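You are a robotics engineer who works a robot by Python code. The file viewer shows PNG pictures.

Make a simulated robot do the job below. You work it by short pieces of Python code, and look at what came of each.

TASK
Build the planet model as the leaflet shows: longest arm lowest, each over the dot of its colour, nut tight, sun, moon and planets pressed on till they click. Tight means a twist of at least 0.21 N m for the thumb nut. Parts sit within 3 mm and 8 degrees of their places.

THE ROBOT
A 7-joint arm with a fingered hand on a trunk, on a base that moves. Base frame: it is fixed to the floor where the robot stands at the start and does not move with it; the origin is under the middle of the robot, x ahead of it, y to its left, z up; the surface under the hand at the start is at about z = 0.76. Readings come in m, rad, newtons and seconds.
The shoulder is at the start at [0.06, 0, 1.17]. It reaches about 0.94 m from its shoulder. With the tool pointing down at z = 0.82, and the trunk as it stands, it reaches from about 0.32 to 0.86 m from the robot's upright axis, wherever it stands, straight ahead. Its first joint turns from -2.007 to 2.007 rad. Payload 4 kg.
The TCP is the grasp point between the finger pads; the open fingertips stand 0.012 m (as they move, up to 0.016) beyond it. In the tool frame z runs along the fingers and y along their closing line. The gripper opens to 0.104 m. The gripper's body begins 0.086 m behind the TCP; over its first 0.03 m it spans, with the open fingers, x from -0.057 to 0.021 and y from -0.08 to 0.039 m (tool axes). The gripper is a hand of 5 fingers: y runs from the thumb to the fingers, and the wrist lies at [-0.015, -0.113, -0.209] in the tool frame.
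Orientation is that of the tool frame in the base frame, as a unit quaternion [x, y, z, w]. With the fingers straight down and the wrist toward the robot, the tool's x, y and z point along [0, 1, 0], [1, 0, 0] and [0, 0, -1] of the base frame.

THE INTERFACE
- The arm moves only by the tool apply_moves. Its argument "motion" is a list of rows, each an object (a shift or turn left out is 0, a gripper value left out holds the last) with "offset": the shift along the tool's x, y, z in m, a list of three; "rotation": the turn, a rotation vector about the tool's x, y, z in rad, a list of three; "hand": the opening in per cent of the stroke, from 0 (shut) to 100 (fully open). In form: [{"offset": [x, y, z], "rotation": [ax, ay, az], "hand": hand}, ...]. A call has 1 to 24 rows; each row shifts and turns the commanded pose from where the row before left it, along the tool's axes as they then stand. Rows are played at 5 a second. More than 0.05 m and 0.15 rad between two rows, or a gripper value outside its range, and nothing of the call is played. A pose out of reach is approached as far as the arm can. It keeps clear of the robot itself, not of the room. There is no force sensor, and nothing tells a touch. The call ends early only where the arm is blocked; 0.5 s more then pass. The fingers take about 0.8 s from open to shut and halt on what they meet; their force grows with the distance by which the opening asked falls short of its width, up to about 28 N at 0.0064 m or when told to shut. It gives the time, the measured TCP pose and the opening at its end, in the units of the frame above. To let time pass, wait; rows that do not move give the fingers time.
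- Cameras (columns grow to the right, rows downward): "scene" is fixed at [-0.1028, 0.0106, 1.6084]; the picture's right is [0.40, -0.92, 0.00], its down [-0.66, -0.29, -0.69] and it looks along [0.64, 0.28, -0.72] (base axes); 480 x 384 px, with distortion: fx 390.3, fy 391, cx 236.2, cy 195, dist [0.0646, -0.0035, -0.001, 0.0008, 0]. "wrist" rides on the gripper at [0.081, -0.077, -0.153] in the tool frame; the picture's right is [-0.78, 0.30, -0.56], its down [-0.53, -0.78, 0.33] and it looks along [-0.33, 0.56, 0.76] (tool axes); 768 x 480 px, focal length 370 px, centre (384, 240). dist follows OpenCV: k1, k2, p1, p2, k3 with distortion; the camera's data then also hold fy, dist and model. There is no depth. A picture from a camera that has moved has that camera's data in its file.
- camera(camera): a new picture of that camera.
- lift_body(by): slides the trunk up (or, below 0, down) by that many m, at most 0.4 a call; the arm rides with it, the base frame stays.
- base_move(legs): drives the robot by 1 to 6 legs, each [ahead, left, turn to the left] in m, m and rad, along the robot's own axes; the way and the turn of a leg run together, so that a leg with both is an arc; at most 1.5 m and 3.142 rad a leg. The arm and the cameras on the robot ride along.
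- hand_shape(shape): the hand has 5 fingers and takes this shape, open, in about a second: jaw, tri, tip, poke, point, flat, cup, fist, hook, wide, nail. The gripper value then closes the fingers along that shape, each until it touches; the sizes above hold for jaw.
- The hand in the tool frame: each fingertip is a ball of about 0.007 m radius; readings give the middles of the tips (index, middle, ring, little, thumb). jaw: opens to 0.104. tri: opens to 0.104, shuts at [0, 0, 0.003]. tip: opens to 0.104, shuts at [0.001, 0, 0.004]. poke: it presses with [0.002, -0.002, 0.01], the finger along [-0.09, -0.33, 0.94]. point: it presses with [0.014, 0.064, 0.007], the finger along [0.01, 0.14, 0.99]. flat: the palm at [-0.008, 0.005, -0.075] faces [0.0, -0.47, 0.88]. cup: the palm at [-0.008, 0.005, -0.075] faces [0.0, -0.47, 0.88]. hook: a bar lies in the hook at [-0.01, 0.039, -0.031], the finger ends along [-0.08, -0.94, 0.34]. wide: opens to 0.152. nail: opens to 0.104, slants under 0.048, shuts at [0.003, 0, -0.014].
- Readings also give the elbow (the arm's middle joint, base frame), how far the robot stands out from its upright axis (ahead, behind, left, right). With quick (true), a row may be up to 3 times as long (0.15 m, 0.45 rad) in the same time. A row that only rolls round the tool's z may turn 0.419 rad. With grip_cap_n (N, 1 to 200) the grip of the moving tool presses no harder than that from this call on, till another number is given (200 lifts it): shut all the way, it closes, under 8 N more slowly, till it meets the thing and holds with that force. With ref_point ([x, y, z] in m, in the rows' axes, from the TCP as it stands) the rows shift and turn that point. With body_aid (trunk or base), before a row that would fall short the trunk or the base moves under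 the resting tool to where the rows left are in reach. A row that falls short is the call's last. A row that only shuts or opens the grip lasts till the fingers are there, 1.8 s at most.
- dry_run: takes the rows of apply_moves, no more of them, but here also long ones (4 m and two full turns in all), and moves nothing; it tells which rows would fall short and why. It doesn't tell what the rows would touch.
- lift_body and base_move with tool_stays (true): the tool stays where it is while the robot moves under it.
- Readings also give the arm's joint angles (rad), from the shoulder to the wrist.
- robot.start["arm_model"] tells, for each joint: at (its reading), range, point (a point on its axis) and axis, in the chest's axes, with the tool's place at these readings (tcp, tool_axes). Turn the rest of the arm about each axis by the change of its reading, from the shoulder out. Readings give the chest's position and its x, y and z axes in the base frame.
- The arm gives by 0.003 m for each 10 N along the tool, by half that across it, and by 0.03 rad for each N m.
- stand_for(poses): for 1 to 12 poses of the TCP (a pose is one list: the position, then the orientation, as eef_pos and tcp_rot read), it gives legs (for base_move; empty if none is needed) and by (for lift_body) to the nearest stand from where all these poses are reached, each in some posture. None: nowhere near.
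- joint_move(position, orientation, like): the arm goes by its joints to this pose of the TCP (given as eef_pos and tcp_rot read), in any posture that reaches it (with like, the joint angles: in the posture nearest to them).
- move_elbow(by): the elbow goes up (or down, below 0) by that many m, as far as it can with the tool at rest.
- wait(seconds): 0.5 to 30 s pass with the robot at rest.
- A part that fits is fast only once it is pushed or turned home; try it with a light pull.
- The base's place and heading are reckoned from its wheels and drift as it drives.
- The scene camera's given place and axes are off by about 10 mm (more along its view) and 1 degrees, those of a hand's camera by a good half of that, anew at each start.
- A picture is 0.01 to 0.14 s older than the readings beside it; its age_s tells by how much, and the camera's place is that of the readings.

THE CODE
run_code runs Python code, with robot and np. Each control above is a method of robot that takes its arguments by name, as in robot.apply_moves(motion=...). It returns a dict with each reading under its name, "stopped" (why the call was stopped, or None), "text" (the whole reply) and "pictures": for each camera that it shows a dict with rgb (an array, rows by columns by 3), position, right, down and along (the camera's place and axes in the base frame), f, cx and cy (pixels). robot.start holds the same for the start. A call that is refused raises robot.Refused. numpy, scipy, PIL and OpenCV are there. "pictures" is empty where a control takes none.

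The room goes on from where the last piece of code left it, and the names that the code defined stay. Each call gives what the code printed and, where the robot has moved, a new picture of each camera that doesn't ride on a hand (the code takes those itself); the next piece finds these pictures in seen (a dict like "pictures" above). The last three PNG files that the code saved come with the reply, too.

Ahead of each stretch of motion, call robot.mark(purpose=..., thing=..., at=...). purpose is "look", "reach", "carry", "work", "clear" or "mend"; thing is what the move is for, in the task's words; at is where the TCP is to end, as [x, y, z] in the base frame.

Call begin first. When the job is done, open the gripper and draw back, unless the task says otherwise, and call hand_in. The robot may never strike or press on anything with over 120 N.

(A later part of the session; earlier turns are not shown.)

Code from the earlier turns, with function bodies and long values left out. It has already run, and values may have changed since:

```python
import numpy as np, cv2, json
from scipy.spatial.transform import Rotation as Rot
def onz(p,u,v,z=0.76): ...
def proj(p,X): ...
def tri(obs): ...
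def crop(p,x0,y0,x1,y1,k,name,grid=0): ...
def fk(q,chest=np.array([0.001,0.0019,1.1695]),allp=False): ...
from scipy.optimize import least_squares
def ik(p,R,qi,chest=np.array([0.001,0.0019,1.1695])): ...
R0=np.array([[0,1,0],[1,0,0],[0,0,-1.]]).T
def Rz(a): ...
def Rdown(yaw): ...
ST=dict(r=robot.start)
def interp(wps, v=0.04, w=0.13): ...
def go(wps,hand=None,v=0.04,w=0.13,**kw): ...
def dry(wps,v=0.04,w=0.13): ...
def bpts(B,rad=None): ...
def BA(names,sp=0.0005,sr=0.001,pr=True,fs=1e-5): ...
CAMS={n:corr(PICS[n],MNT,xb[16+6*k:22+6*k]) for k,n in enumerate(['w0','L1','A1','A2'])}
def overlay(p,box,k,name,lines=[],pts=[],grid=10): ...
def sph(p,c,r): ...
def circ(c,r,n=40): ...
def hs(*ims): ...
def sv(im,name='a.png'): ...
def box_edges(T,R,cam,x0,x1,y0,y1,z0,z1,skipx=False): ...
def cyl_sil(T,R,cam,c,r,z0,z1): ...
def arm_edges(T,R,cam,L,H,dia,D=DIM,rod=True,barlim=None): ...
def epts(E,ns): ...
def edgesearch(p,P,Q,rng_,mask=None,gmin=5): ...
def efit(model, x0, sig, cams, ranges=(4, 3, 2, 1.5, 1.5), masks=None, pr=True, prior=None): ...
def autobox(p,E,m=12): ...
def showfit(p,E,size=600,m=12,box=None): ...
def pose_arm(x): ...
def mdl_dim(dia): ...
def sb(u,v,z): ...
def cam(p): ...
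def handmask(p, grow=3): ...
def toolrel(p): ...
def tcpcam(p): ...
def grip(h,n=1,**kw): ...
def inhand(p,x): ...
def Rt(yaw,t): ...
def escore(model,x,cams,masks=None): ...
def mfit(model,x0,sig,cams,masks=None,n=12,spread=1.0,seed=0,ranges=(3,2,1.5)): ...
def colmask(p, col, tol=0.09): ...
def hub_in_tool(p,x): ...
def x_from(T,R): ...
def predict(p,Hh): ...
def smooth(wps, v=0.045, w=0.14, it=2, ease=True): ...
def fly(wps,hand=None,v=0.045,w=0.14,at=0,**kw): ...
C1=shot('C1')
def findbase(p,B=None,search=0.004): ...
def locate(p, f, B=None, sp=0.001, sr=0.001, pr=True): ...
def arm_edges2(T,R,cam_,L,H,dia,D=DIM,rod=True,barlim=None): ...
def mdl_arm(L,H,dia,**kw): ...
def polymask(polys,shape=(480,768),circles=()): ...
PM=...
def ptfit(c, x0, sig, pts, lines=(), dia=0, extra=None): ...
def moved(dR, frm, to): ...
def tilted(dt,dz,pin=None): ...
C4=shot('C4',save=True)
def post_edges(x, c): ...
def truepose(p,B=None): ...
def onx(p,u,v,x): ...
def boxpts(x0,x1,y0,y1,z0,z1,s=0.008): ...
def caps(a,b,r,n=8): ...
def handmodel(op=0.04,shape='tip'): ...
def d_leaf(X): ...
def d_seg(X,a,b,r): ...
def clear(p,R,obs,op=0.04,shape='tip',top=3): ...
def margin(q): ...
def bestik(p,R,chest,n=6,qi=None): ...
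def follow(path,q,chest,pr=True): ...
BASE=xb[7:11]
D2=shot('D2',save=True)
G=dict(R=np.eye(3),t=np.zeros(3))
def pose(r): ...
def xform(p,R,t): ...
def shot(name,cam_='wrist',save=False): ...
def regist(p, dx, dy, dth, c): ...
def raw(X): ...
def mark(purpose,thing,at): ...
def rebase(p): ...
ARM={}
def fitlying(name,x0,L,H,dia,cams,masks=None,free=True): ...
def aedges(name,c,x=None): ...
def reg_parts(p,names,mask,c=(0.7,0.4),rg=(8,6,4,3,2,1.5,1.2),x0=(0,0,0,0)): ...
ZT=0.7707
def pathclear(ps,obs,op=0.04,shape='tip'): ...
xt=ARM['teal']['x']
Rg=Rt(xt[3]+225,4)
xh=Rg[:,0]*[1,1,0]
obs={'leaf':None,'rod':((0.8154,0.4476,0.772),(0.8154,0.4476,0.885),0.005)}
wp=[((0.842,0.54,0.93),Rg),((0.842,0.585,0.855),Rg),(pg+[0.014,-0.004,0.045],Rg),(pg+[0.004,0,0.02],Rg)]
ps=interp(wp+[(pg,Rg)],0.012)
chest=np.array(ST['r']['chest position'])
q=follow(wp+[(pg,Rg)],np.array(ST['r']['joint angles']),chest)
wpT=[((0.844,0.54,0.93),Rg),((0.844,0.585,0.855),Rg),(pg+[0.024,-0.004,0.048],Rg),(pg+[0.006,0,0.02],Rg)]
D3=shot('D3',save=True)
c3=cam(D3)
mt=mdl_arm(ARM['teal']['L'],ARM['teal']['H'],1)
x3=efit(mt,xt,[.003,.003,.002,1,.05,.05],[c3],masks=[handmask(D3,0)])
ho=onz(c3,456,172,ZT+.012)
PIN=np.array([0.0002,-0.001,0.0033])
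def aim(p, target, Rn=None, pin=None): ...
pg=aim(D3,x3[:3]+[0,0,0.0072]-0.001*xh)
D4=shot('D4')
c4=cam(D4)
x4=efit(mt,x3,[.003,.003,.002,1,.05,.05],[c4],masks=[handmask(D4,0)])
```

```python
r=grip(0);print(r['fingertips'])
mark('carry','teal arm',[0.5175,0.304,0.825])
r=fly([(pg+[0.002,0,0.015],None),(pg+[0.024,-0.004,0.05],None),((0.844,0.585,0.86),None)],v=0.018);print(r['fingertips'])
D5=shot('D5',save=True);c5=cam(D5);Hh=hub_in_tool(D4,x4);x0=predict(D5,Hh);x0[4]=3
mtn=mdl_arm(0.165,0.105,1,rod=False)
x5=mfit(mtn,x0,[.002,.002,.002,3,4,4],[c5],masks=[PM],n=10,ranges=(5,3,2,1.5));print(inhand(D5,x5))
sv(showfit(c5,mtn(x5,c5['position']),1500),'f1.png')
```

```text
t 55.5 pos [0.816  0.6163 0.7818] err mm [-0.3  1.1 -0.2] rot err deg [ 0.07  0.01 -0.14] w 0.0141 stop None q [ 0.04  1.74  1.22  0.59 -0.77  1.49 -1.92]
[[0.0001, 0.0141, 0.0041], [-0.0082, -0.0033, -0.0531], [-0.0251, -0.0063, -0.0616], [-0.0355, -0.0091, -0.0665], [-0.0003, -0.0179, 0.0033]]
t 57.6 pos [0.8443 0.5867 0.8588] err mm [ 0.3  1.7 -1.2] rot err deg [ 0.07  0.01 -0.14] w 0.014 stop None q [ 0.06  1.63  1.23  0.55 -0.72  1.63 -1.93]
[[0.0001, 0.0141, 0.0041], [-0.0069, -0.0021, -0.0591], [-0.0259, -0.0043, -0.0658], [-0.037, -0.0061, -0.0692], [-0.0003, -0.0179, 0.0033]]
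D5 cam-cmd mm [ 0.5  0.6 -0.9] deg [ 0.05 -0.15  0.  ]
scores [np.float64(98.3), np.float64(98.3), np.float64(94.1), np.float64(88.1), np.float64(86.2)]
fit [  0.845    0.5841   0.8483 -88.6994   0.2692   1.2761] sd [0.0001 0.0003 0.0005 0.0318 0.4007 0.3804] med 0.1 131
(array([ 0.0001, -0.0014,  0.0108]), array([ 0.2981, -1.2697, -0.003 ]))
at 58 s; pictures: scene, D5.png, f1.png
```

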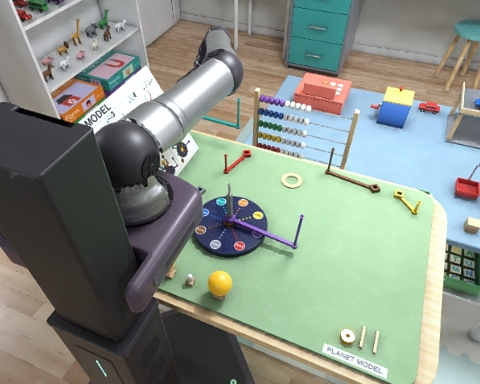

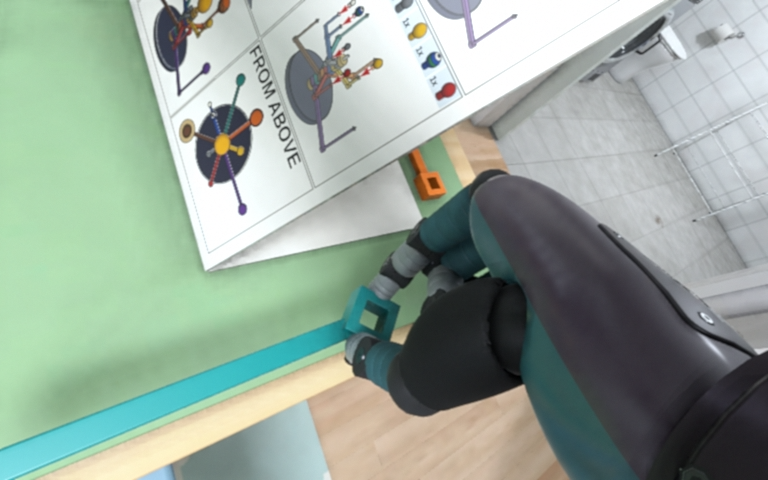

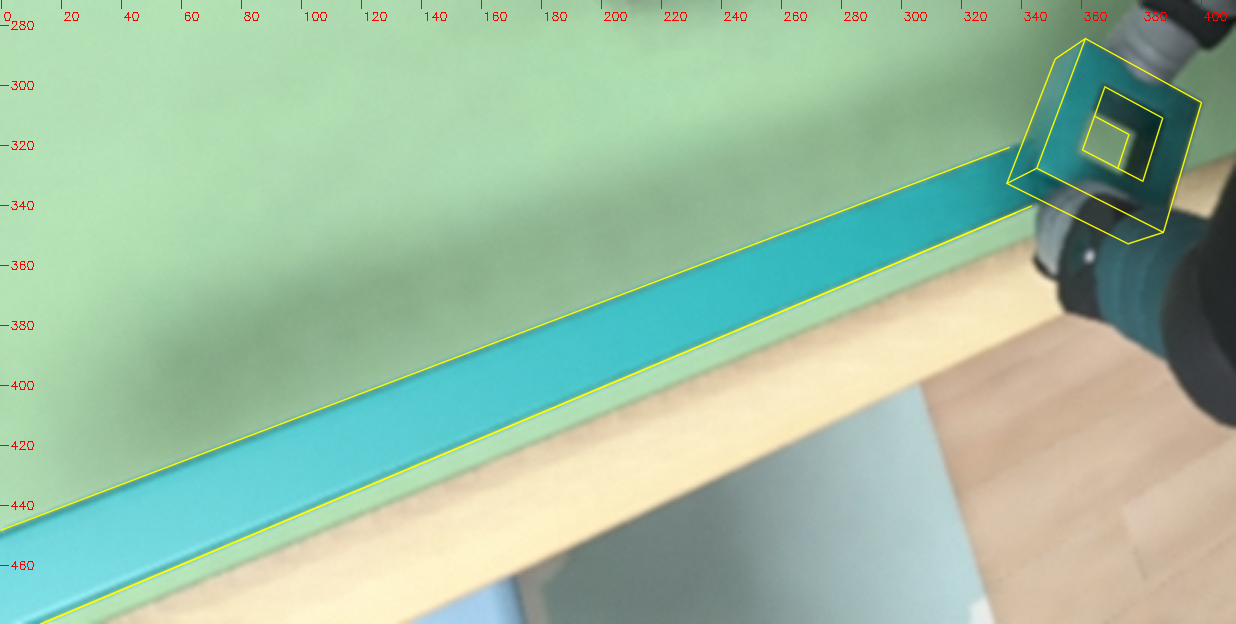

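```python
fitlying('orange',[0.738,0.744,ZT,176],0.122,0.08,0,[c3,c5],masks=[~polymask([[(425,132),(445,125),(475,165),(465,185),(440,200)]]),~polymask([[(405,152),(420,145),(450,180),(445,200),(418,203)]])])
Hh=hub_in_tool(D5,x5)
wp=[((0.844,0.54,0.93),None),((0.81,0.50,0.99),Rt(120,4))]
print(pathclear(smooth(wp),obs));dry(wp)
r=fly(wp,v=0.035)
def drive(X,Y,th=None):
    x,y,h=ST['r']['robot x, y, heading'];t=np.array(raw([X,Y,0]));d=Rz(-np.degrees(h))@(t-[x,y,0])
    r=robot.base_move(legs=[[float(d[0]),float(d[1]),0. if th is None else float(np.radians(th)-h)]]);ST['r']=r
    print(r['stopped'],r['robot x, y, heading'],r['eef_pos'],r['time']);return r
drive(0.09,0.20)
D6=shot('D6',save=True);rebase(D6)
f=findbase(D6,search=0.005);print(len(f))
```

```text
fit [  0.7393   0.7407   0.7762 178.583    0.122    0.08  ] sd [0.0004 0.0009 0.0008 0.3286 0.003  0.003 ] med 0.23 131
[(23, 'index', 'leaf', 0), (38, 'index', 'leaf', 1)]
every row is in reach
fingertips at the last pose, as now bent (base frame): [[0.806, 0.518, 0.986], [0.825, 0.511, 1.048], [0.841, 0.517, 1.054], [0.853, 0.522, 1.057], [0.822, 0.491, 0.987]]
t 59.4 pos [0.8106 0.5004 0.9894] err mm [ 0.6  0.4 -0.6] rot err deg [ 0.32  0.12 -0.08] w 0.014 stop None q [ 0.49  1.38  1.34  1.08 -0.64  1.52 -1.57]
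None [0.089, 0.2065, 0.002] [0.6668, 0.3134, 0.99] 61.7
D6 cam-cmd mm [-145.5 -192.5    0.1] deg [-0.09 -0.2  -0.23]
26
at 62 s; pictures: scene, D6.png
```

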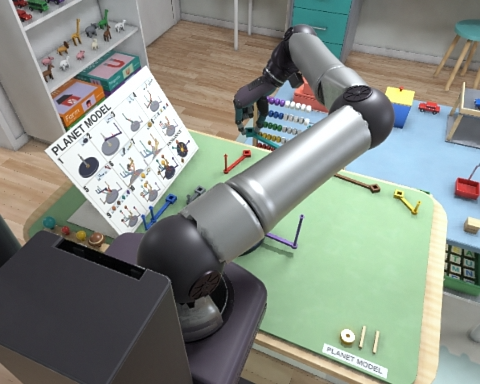

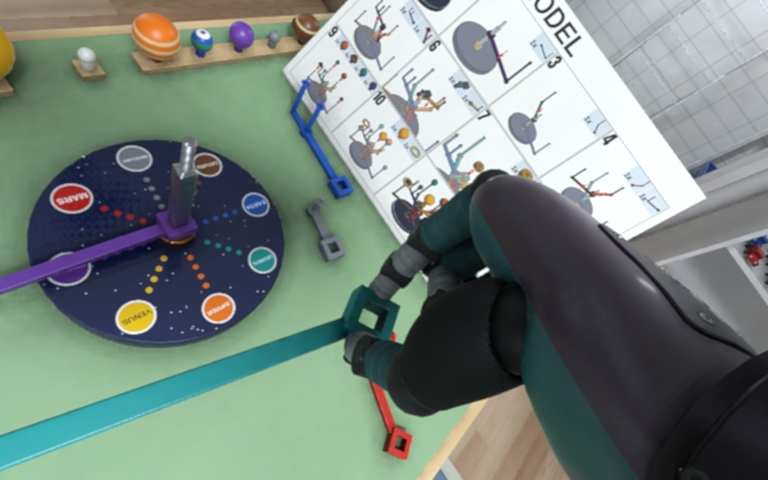

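```python
def reg_base(p,search=0.005):
    f=findbase(p,search=search);P3=bpts(BASE);ids=list(f);uv=np.array([f[i] for i in ids]);c3_=np.r_[BASE[:2],0];c=cam(p)
    def res(x):
        R=Rz(x[2]);t=c3_-R@c3_+[x[0],x[1],x[3]];return np.r_[(proj(c,(P3[ids]-t)@R)-uv).ravel()/0.15,x[3]/0.001]
    s=least_squares(res,np.zeros(4),loss='soft_l1',x_scale=[1e-3,1e-3,.1,1e-3]);print('reg n',len(ids),s.x,'rms',np.sqrt(np.mean(s.fun**2))*.15)
    regist(p,*s.x[:3],BASE[:2]);return s.x
reg_base(D6);c6=cam(D6)
x6=mfit(mtn,predict(D6,Hh),[.001,.001,.001,2,2,2],[c6],masks=[PM],n=3);print(inhand(D6,x6))
Hh=hub_in_tool(D6,x6)
def place_pose(Hh,ang,z,pitch=0):
    _,Rw=pose_arm([0,0,0,ang,pitch,0]);R=Rw@Hh[1].T;return np.r_[BASE[:2],z]-R@Hh[0],R
pP,RP=place_pose(Hh,BASE[3]+45,0.948);print(pP,Rot.from_matrix(RP@R0.T).as_euler('ZYX',degrees=True))
wp=[((0.62,0.29,0.99),Rt(50,4)),((0.55,0.30,0.985),Rt(-40,4)),(pP+[0,0,0.02],RP),(pP,RP)]
ps=smooth(wp);print(len(ps));chest=np.array(ST['r']['chest position']);q=follow(ps[::4]+ps[-1:],np.array(ST['r']['joint angles']),chest);dry(wp+[(pP-[0,0,0.13],RP)])
```

```text
reg n 26 [ 0.0013  0.0023 -0.1454  0.0003] rms 0.08529079982789514
scores [np.float64(98.1), np.float64(95.3), np.float64(94.5)]
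fit [   0.6656    0.3085    0.979  -106.4639    3.7319   -0.0807] sd [0.0001 0.0003 0.0006 0.0379 0.5889 0.4092] med 0.21 139
(array([-0.0001, -0.0006,  0.0111]), array([ 3.6018, -0.9803,  0.0026]))
[0.5161 0.3025 0.959 ] [-92.6021   2.824    6.5103]
29
    [0.663 0.308 0.989] [ 0.53  1.37  1.34  1.13 -0.63  1.46 -1.51] m 0.55 err 0.0
    [0.643 0.3   0.99 ] [ 0.75  1.24  1.28  1.49 -0.6   0.99 -1.06] m 1.01 err 0.0
    [0.622 0.291 0.99 ] [ 0.83  0.95  1.1   1.81 -0.52  0.48 -0.6 ] m 0.84 err 0.0
    [0.599 0.293 0.988] [ 0.48  0.54  0.62  2.06 -0.19  0.04 -0.2 ] m 0.59 err 0.0001
    [0.575 0.296 0.987] [ 0.12  0.42  0.41  2.19  1.3  -0.33 -1.02] m 0.46 err 0.0002
    [0.551 0.3   0.985] [-0.04  0.46  0.47  2.16  1.74 -0.75 -0.82] m 0.49 err 0.0
    [0.53  0.301 0.982] [-0.13  0.53  0.47  2.05  2.06 -1.04 -0.54] m 0.6 err 0.0
    [0.516 0.302 0.959] [-0.18  0.63  0.44  1.96  2.25 -1.14 -0.29] m 0.62 err 0.0
    [0.516 0.302 0.959] [-0.18  0.63  0.44  1.96  2.25 -1.14 -0.29] m 0.62 err 0.0
every row is in reach
fingertips at the last pose, as now bent (base frame): [[0.517, 0.294, 0.825], [0.502, 0.307, 0.888], [0.485, 0.31, 0.893], [0.473, 0.312, 0.895], [0.519, 0.324, 0.828]]
at 62 s; pictures: scene
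```

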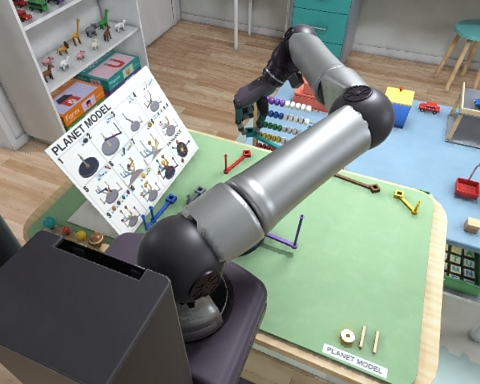

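```python
r=fly(wp)
D7=shot('D7',save=True);c7,t7,R7=truepose(D7);Sx=shot('S','scene')
def predict_c(c,Hc): 
    M=np.array([c['right'],c['down'],c['along']]).T;return x_from(c['position']+M@Hc[0],M@Hc[1])
def in_cam(c,x):
    M=np.array([c['right'],c['down'],c['along']]).T;T,R=pose_arm(x);return M.T@(T-c['position']),M.T@R
Hc=in_cam(c6,x6)
x7=mfit(mtn,predict_c(c7,Hc),[.001,.001,.001,2,2,2],[c7],masks=[PM],n=6);print(BASE,inhand(D7,x7))
sv(hs(showfit(c7,mtn(x7,c7['position']),1300),showfit(Sx,mt(x7,Sx['position']),600,m=20)),'f1.png')
```

```text
t 68.6 pos [0.5142 0.3039 0.9592] err mm [-1.9  1.4  0.2] rot err deg [-0.26  0.04 -0.02] w 0.0137 stop None q [-1.47  1.18 -1.3   1.95  0.64  0.99  1.59]
D7 cam-cmd mm [-0.6  2.4  0.5] deg [-0.    0.23 -0.05]
locate n 22 d mm/mrad [-0.55 -0.17 -0.17 -0.28 -0.01  0.49] rms 0.13
  true-cmd mm [-1.1  2.2  0.3] true [0.515  0.3046 0.9593]
scores [np.float64(107.3), np.float64(105.9), np.float64(101.8), np.float64(97.1), np.float64(85.5)]
fit [ 0.5156  0.305   0.9464 42.3045  1.9921  0.5987] sd [0.0001 0.     0.0001 0.     0.1868 0.0925] med 0.27 152
[ 0.5173  0.3036  0.7879 -3.7561] (array([-0.0014,  0.0006,  0.013 ]), array([-0.8981,  1.8762, -0.0104]))
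at 69 s; pictures: scene, D7.png, f1.png
```

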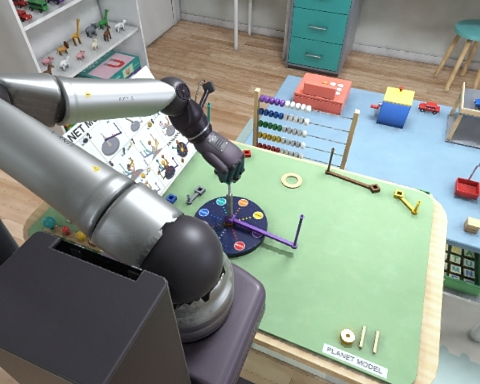

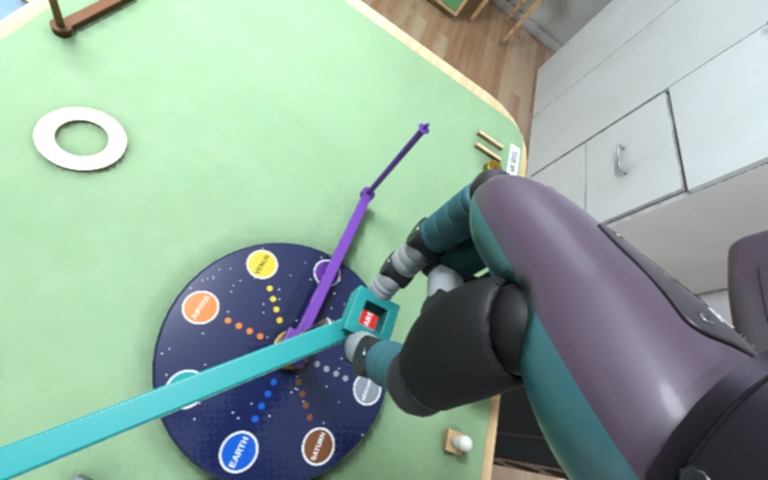

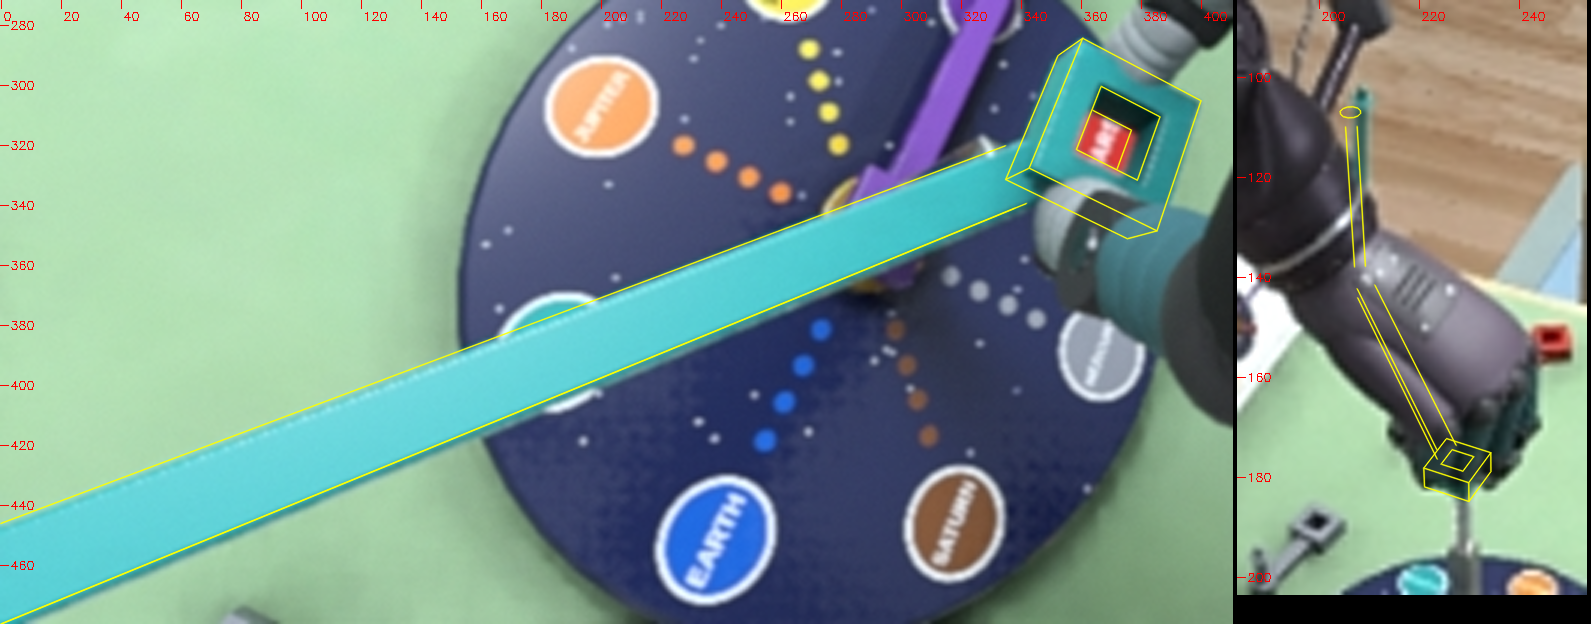

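```python
def fixdist(c,x,dist):
    x=x.copy();T,R=pose_arm(x);mid=T+R@[0,0,.009];d=mid-c['position'];x[:3]+=d*(dist/np.linalg.norm(d)-1);return x
def hubdist(c,x):
    T,R=pose_arm(x);return np.linalg.norm(T+R@[0,0,.009]-c['position'])
print(hubdist(c4,x4),hubdist(c5,x5),hubdist(c6,x6),hubdist(c7,x7))
dist=0.5*(hubdist(c5,x5)+hubdist(c6,x6));xe=fixdist(c7,x7,dist);xe[4]=0.5;print(xe)
def align(xe,ang,z,fr=1.0):
    T,R=pose_arm(xe);_,Rw=pose_arm([0,0,0,ang,xe[4]*(1-fr),xe[5]*(1-fr)]);return moved(Rw@R.T,T+R@[0,0,.006],np.r_[BASE[:2],z+.006])
def studview(p,c,mod,x,name='f1.png',box=(325,265,430,370)):
    E=mod(x,c['position']);sv(hs(crop(p,*box,8,None,10),overlay(c,box,8,None,E+[(circ(np.r_[BASE[:2],0.934],0.003),(255,0,0))])),name)
p1,R1=align(xe,BASE[3]+45,0.940);r=go([(p1,R1,0.008),(p1-[0,0,0.018],R1,0.006)],w=0.05)
D8=shot('D8');c8,t8,R8=truepose(D8);x8=predict_c(c8,in_cam(c7,xe));print(x8);studview(D8,c8,mtn,x8)
```

```text
0.1878453916337586 0.18807669048041173 0.18840248523624467 0.1904173789828148
[ 0.5163  0.3056  0.9483 42.3045  0.5     0.5987]
t 70.0 pos [0.5152 0.3016 0.9325] err mm [-1.7  1.2 -0.2] rot err deg [ 0.25  0.25 -0.1 ] w 0.0137 stop None q [-1.44  1.23 -1.25  1.96  0.7   0.95  1.6 ]
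D8 cam-cmd mm [-1.9 -0.4 -0.4] deg [ 0.32  0.33 -0.12]
locate n 22 d mm/mrad [ 0.77  1.35  1.23 -0.08 -0.14  0.57] rms 0.11
  true-cmd mm [-1.1  0.9  0.8] true [0.5158 0.3013 0.9335]
[ 0.5172  0.3023  0.9225 41.1819 -0.147   0.3106]
at 70 s; pictures: scene, f1.png
```

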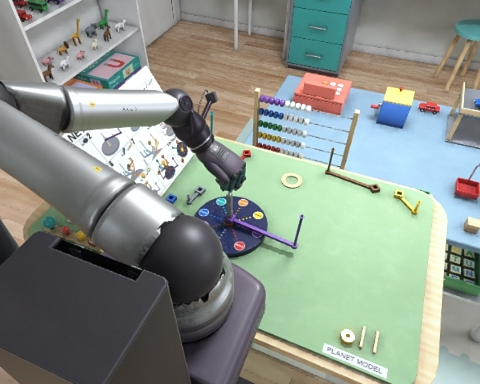

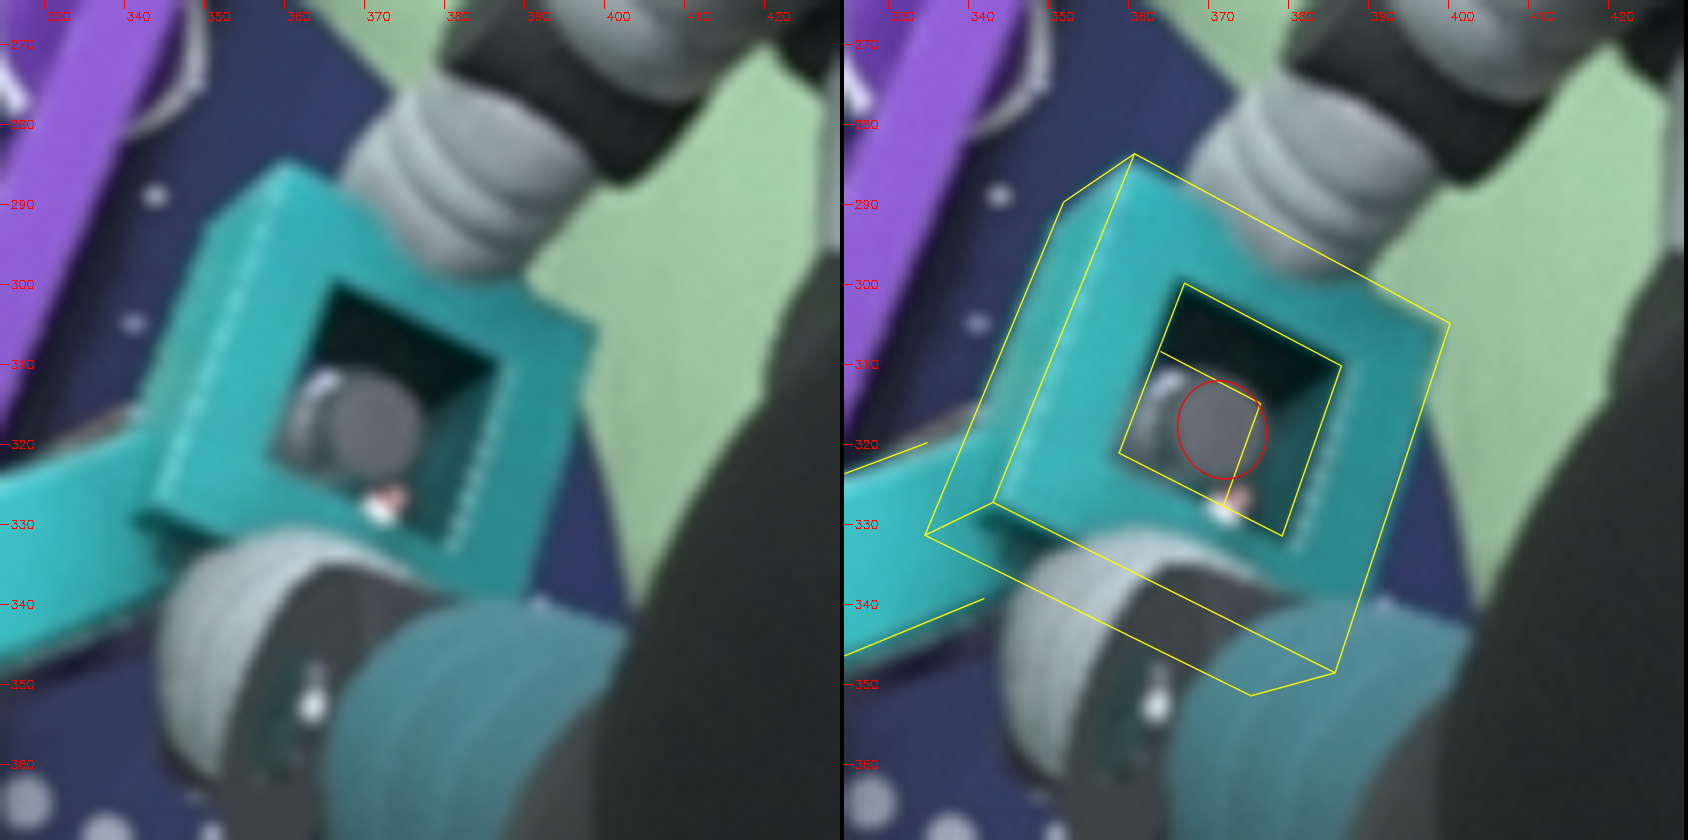

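```python
r=go([(ST['p']+[0.0001,0.0009,-0.012],None,0.006),(ST['p']+[0.0001,0.0009,-0.037],None,0.005)])
D9=shot('D9');c9,t9,R9=truepose(D9);x9=predict_c(c9,in_cam(c7,xe));print(x9,r['fingertips']);studview(D9,c9,mtn,x9,box=(315,255,430,370))
```

```text
t 72.0 pos [0.5166 0.3023 0.8973] err mm [-0.4  1.   1.6] rot err deg [ 0.14  0.26 -0.22] w 0.0138 stop None q [-1.42  1.29 -1.17  1.94  0.75  0.89  1.63]
D9 cam-cmd mm [-1.   0.7  2. ] deg [ 0.24  0.32 -0.09]
locate n 17 d mm/mrad [ 0.13  0.49 -0.58 -0.27 -0.23  0.34] rms 0.11
  true-cmd mm [-0.8  1.1  1.5] true [0.5162 0.3024 0.8972]
[ 0.5176  0.3035  0.8862 41.1946 -0.0992  0.2327] [[0.0001, 0.0141, 0.0041], [-0.0069, -0.0021, -0.0591], [-0.0259, -0.0043, -0.0658], [-0.037, -0.0061, -0.0692], [-0.0002, -0.017, 0.0036]]
at 72 s; pictures: scene, f1.png
```

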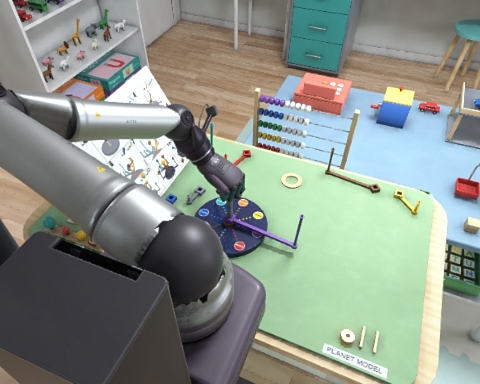

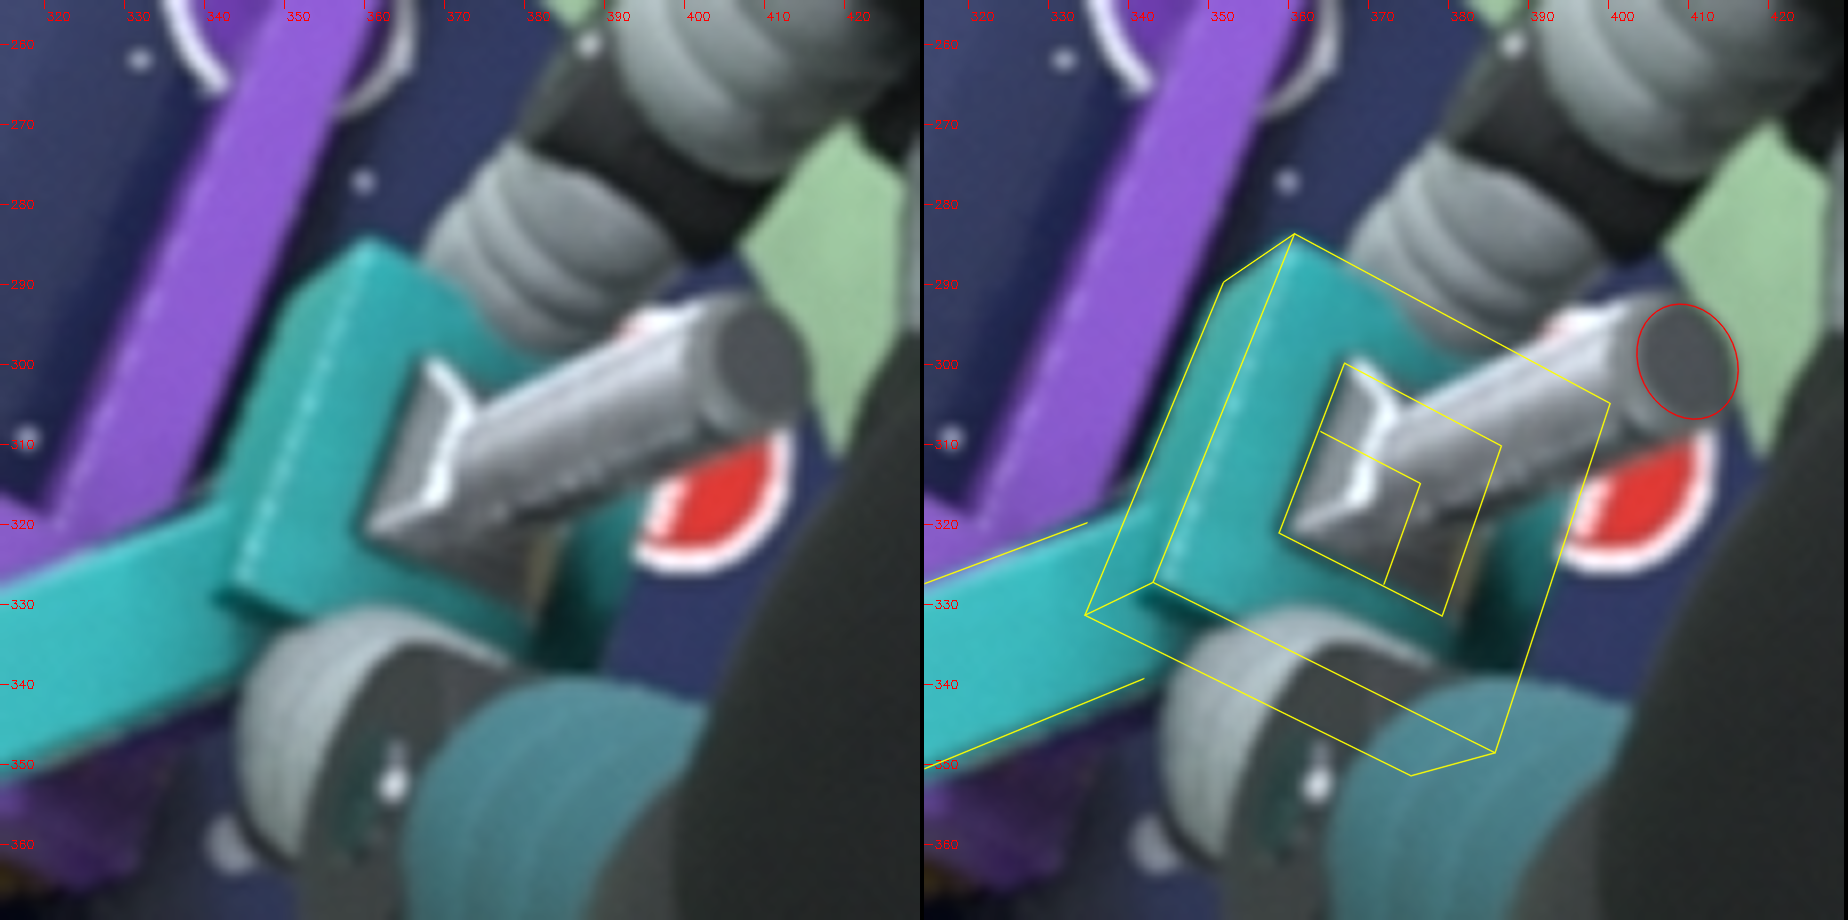

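```python
p1,R1=tilted(16.5,-0.018);wp=[(p1,R1,0.007),(p1-[0,0,0.0525],R1,0.011)]
dry(wp)
r=go(wp,w=0.06);print(r['elbow'])
D10=shot('D10');c10,t10,R10=truepose(D10);print(r['fingertips'])
r=go([(ST['p']-[0,0,0.004],None,0.004)])
D11=shot('D11',save=True);c11,t11,R11=truepose(D11)
x11=efit(mtn,np.r_[BASE[:2],0.814,41.2,0,0],[.0002,.0002,.003,1,1,.5],[c11],masks=[PM]);sv(showfit(c11,mtn(x11,c11['position']),1300),'f1.png')
```

```text
every row is in reach
fingertips at the last pose, as now bent (base frame): [[0.518, 0.293, 0.821], [0.486, 0.308, 0.876], [0.468, 0.311, 0.876], [0.456, 0.314, 0.875], [0.52, 0.323, 0.824]]
t 74.5 pos [0.5151 0.302  0.8267] err mm [-1.   0.6  1.8] rot err deg [-0.1   0.2  -0.05] w 0.0138 stop None q [-1.54  1.51 -1.02  2.    0.99  0.58  1.84]
[0.1575, 0.5587, 1.1924]
D10 cam-cmd mm [-0.6  0.6  3. ] deg [ 0.07  0.19 -0.08]
locate n 12 d mm/mrad [-0.53  0.42 -0.85 -0.09 -0.01  0.26] rms 0.11
  true-cmd mm [-1.1  1.   2.2] true [0.515  0.3024 0.8271]
[[0.0001, 0.0141, 0.0041], [-0.0069, -0.0021, -0.0591], [-0.0259, -0.0043, -0.0658], [-0.037, -0.0061, -0.0692], [0.001, -0.0168, 0.0024]]
t 75.2 pos [0.5145 0.302  0.8246] err mm [-1.6  0.6  3.7] rot err deg [-0.08  0.09 -0.16] w 0.0138 stop None q [-1.54  1.52 -1.02  1.99  0.99  0.58  1.85]
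D11 cam-cmd mm [0.5 1.  1.7] deg [ 0.01  0.09 -0.02]
locate n 13 d mm/mrad [-1.41  0.1   1.98 -0.26  0.16 -1.36] rms 0.16
  true-cmd mm [-1.   1.1  3.7] true [0.5151 0.3025 0.8246]
fit [ 0.5174  0.3034  0.8145 40.3405  0.2005  0.1883] sd [0.0001 0.0002 0.0006 0.1265 0.5597 0.4317] med 0.17 120
at 75 s; pictures: scene, D11.png, f1.png
```

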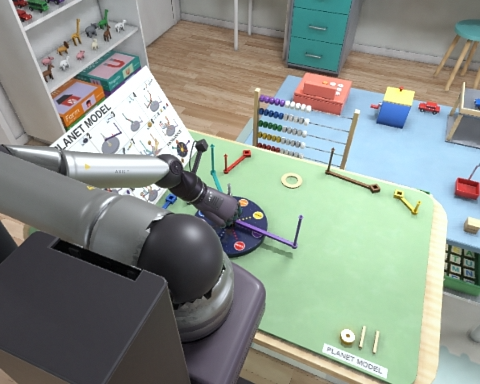

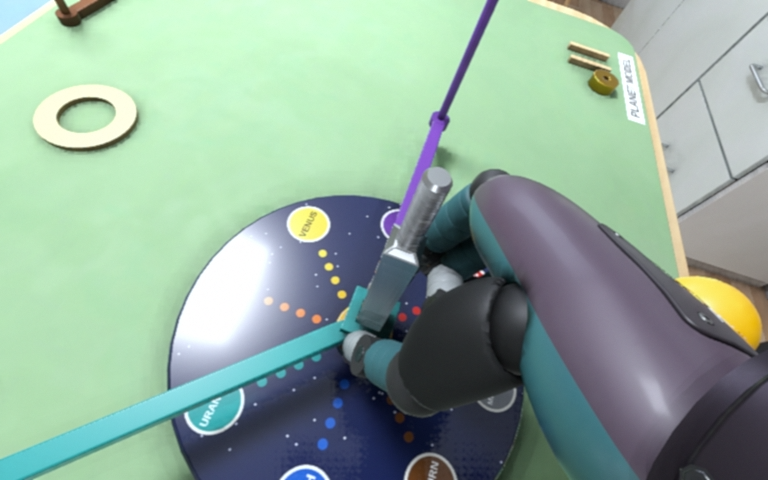

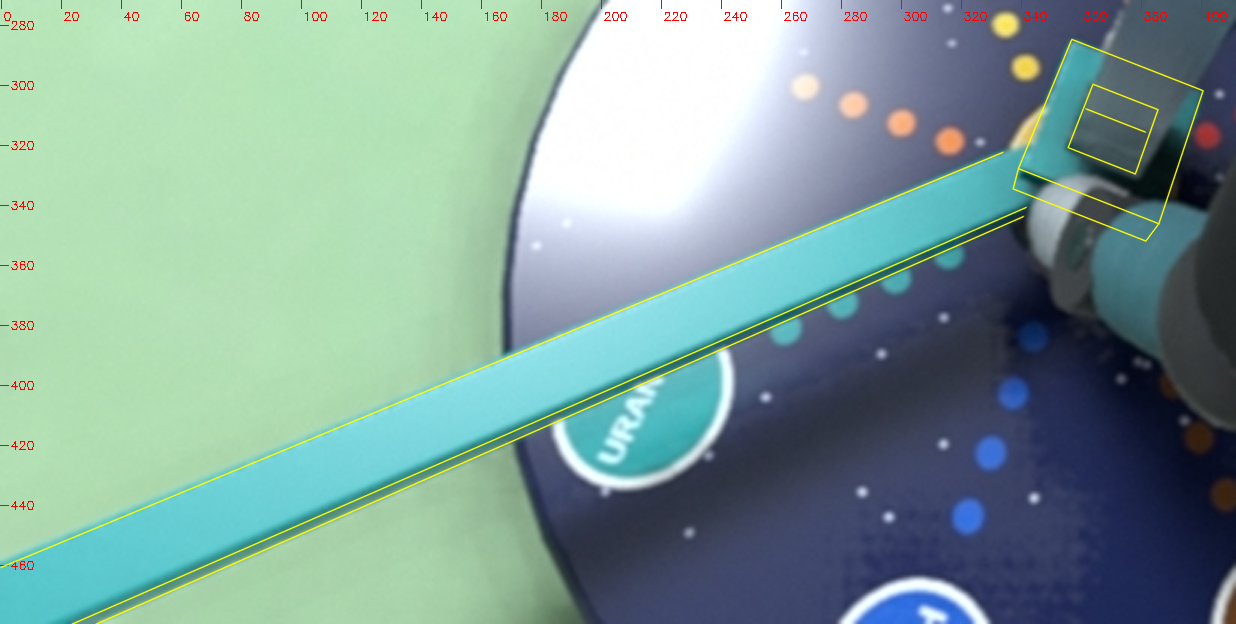

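```python
C=CAMS;cC1,cC4=C['C1'],C['C4']
print(tri([(cC1,586.5,157.5),(cC4,664,54)]),onz(cC4,732,181,ZT+.012),onz(cC1,648,245,ZT+.012))
fitlying('brown',[0.812,-0.031,ZT,82],0.143,0.092,1,[cC1,cC4,c11],masks=[handmask(C1),handmask(C4),None])
fitlying('yellow',[0.816,-0.099,ZT,223],0.072,0.04,1,[cC1],masks=[handmask(C1)])
fitlying('blue',[0.5414,0.5012,ZT,178],0.088,0.054,0,[C['L1'],C['A1'],cC1,cam(D2),c6])
sv(hs(showfit(cC1,aedges('brown',cC1['position'])+aedges('yellow',cC1['position']),900),showfit(cC4,aedges('brown',cC4['position']),800)),'f1.png')
sv(hs(showfit(cC1,aedges('blue',cC1['position']),700,m=50),showfit(c6,aedges('blue',c6['position']),700,m=40)),'f2.png')
```

```text
(array([0.8279, 0.113 , 0.8676]), [array([-0.7, -0.4]), array([1. , 0.4])]) [ 0.8082 -0.0299  0.7827] [ 0.8121 -0.0343  0.7827]
fit [ 0.8121 -0.0329  0.7707 81.8612  0.1446  0.0924] sd [0.0005 0.0004 0.0003 0.1046 0.0002 0.0002] med 0.17 268
fit [  0.8104  -0.098    0.7736 225.9229   0.0687   0.0398] sd [0.0021 0.0024 0.0021 0.3711 0.0004 0.0004] med 0.13 115
fit [  0.5406   0.4999   0.7709 175.6529   0.0868   0.0539] sd [0.     0.0001 0.0001 0.0584 0.0001 0.0002] med 0.18 771
at 75 s; pictures: f1.png, f2.png
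```

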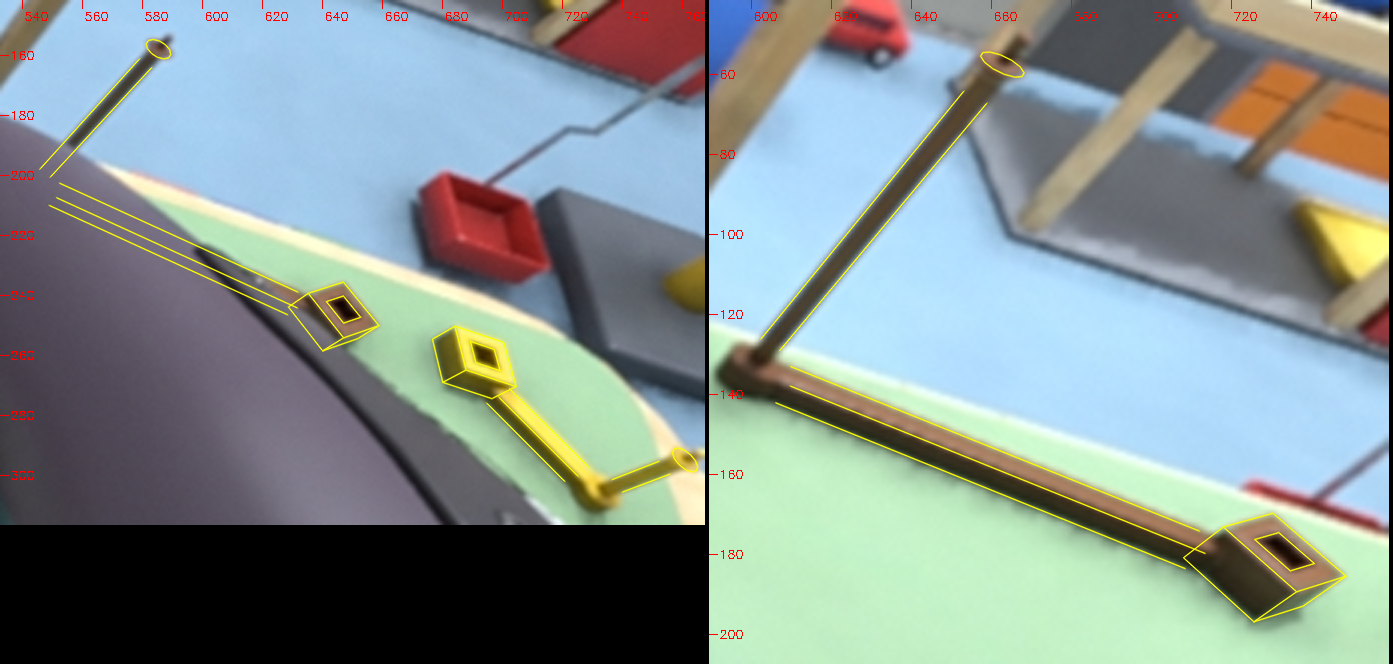

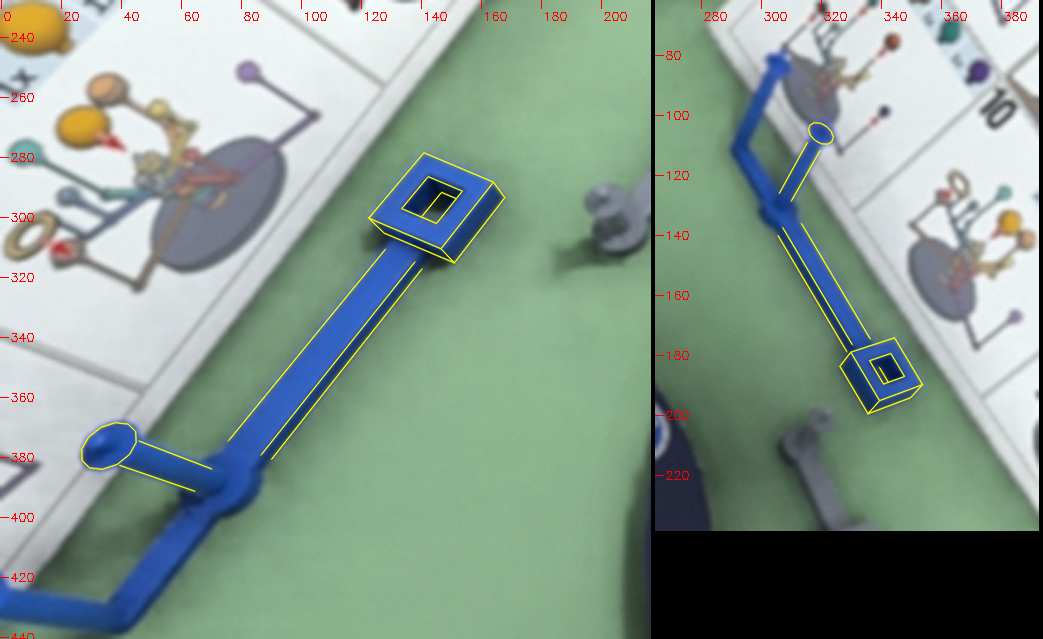

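```python
ARM['purple']=dict(L=0.182,H=0.1184,dia=0,x=None)
ORDER=['purple','teal','brown','orange','red','blue','yellow','grey'];DIRS=dict(purple=-90,teal=45,brown=135,orange=0,red=-135,blue=90,yellow=-45,grey=180)
Z0=0.801;HH=0.013
def mounted(n): ARM[n]['x']=np.r_[BASE[:2],Z0+HH*ORDER.index(n),BASE[3]+DIRS[n],0,0];ARM[n]['on']=True
mounted('purple');mounted('teal')
EXTRA={'sun':((0.315,0.245,0.815),(0.315,0.245,0.815),0.032),'rack':((0.318,0.39,0.80),(0.318,0.77,0.80),0.025)}
def obstacles(skip=(),post=True):
    o={'leaf':None};o.update({k:v for k,v in EXTRA.items() if k not in skip})
    if post: o['post']=(np.r_[BASE[:2],0.8],np.r_[BASE[:2],0.93],0.006)
    for n,a in ARM.items():
        if n in skip or a['x'] is None: continue
        T,R=pose_arm(a['x'])
        for j,L in enumerate([a['L']]+([0.118] if n=='blue' else [])):
            o[n+'rod%d'%j]=(T+R@[L,0,0],T+R@[L,0,a['H']+0.004],0.005)
        o[n+'bar']=(T+R@[0.02,0,0.003],T+R@[L,0,0.003],0.005)
    return o
def hubgrasp(n,rel,tilt,x=None,back=0.001):
    # rel: tool yaw minus arm direction
    x=ARM[n]['x'] if x is None else x;R=Rt(x[3]+rel,tilt);xh=Rdown(x[3]+rel)[:,0]
    return x[:3]+[0,0,0.0074]-back*xh,R
tg,Rg=hubgrasp('brown',-135,20);pg=tg-Rg@PIN
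mark('clear','teal arm',ST['p']+[0,0,0.14]);grip(38)
up=ST['p']+[0,0,0.135]
wp=[(up,None),((0.68,0.13,0.95),Rt(-70,21)),(pg+[-0.01,0.01,0.07],Rg),(pg+[0,0,0.022],Rg)]
ps=smooth(wp);print(len(ps),pathclear(ps[2:],obstacles(skip=['brown'])));dry(wp+[(pg,Rg)])
q=follow(ps[::4]+ps[-1:],np.array(ST['r']['joint angles']),chest)
```

```text
t 77.1 pos [0.5151 0.3026 0.8215] err mm [-1.   1.2  0.6] rot err deg [ 0.   -0.03 -0.03] w 0.0416 stop None q [-1.54  1.52 -1.01  1.99  1.    0.58  1.85]
15 [(6, 'thumb', 'post', 0), (23, 'thumb', 'post', 1)]
every row is in reach
fingertips at the last pose, as now bent (base frame): [[0.829, -0.051, 0.777], [0.79, -0.042, 0.822], [0.774, -0.05, 0.825], [0.763, -0.057, 0.827], [0.796, -0.007, 0.778]]
    [0.516 0.301 0.846] [-1.56  1.47 -1.06  2.03  0.96  0.6   1.83] m 0.4 err 0.0
    [0.578 0.236 0.954] [-1.33  1.16 -1.23  2.09  0.81  0.46  1.4 ] m 0.56 err 0.0
    [0.698 0.106 0.933] [-0.78  1.32 -1.23  1.82  1.73  0.49  0.09] m 0.83 err 0.0001
    [ 0.796 -0.019  0.849] [-0.26  1.57 -1.18  1.29  2.03  0.62 -0.32] m 0.83 err 0.0
    [ 0.811 -0.035  0.803] [-0.18  1.67 -1.16  1.14  2.06  0.57 -0.32] m 0.8 err 0.0
at 77 s; pictures: scene
```

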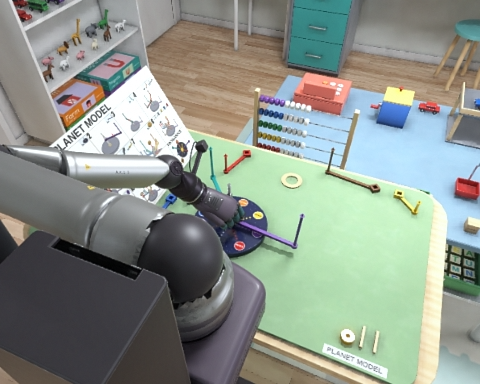

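```python
def armclear(ps,obs,every=3):
    q=np.array(ST['r']['joint angles']);x,y,h=ST['r']['robot x, y, heading'];ch=G['R']@np.array(ST['r']['chest position'])+G['t'];Rb=G['R']@Rz(np.degrees(h));out=[];mm=9
    for i,(p_,R_) in list(enumerate(ps))[::every]+[(len(ps)-1,ps[-1])]:
        q,e=ik(Rb.T@(p_-ch),Rb.T@R_,q,np.zeros(3));P=fk(q,np.zeros(3),True)[2]@Rb.T+ch;mm=min(mm,margin(q))
        X=np.vstack([caps(P[1],P[3],0.065),caps(P[3],P[5],0.055,12)])
        for n,o in obs.items(): out.append((round(((d_leaf(X[:,:3]) if o is None else d_seg(X[:,:3],*o))-X[:,3]).min()*1e3),n,i))
    return sorted(out)[:2],'joint margin',round(mm,2),q.round(2)
up=ST['p']+[0,0,0.155]
wp=[(up,None),((0.68,0.13,0.96),Rt(-70,21)),(pg+[-0.01,0.01,0.07],Rg),(pg+[0,0,0.022],Rg)]
ps=smooth(wp);print(pathclear(ps[2:],obstacles(skip=['brown'])),armclear(ps+[(pg,Rg)],obstacles()))
mark('reach','brown arm',pg)
r=fly(wp)
def lookhub(name,n,x0=None,rod=False,show=True):
    p=shot(name);c=cam(p);a=ARM[n];mod=mdl_arm(a['L'],a['H'],a['dia'],rod=rod)
    x=mfit(mod,a['x'] if x0 is None else x0,[.002,.002,.0015,1,.05,.05],[c],masks=[handmask(p,0)],n=4,ranges=(5,3,2,1.5))
    tp,tR=tcpcam(p);print('pinch-hub mm',((tp+tR@PIN-x[:3])*1e3).round(1))
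    if show: sv(hs(p['rgb'],showfit(c,mod(x,c['position']),600,box=(290,250,440,400))),'f1.png')
    return p,c,x,mod
E1,e1,x1,mb=lookhub('E1','brown')
```

```text
[(9, 'thumb', 'post', 0), (26, 'thumb', 'post', 1)] ([(116, 'post', 0), (129, 'purplerod0', 16)], 'joint margin', np.float64(0.37), array([ 0.27,  1.38, -0.17,  1.08,  0.15, -0.02,  0.65]))
t 81.6 pos [ 0.8107 -0.0332  0.8039] err mm [-0.2  1.9  0.8] rot err deg [ 0.1  -0.24 -0.05] w 0.0416 stop None q [ 0.26  1.3  -0.16  1.15  0.34 -0.02  0.46]
E1 cam-cmd mm [ 0.2  2.7 -0. ] deg [ 0.08 -0.12 -0.01]
scores [np.float64(91.0), np.float64(-946.6), np.float64(-1000.6), np.float64(-1856.1)]
fit [ 0.8156 -0.0365  0.7617 82.1814  0.008   0.0097] sd [0.0001 0.0003 0.0007 0.0411 0.0518 0.0527] med 0.15 140
pinch-hub mm [-4.1  5.7 38.3]
at 82 s; pictures: scene, f1.png
```

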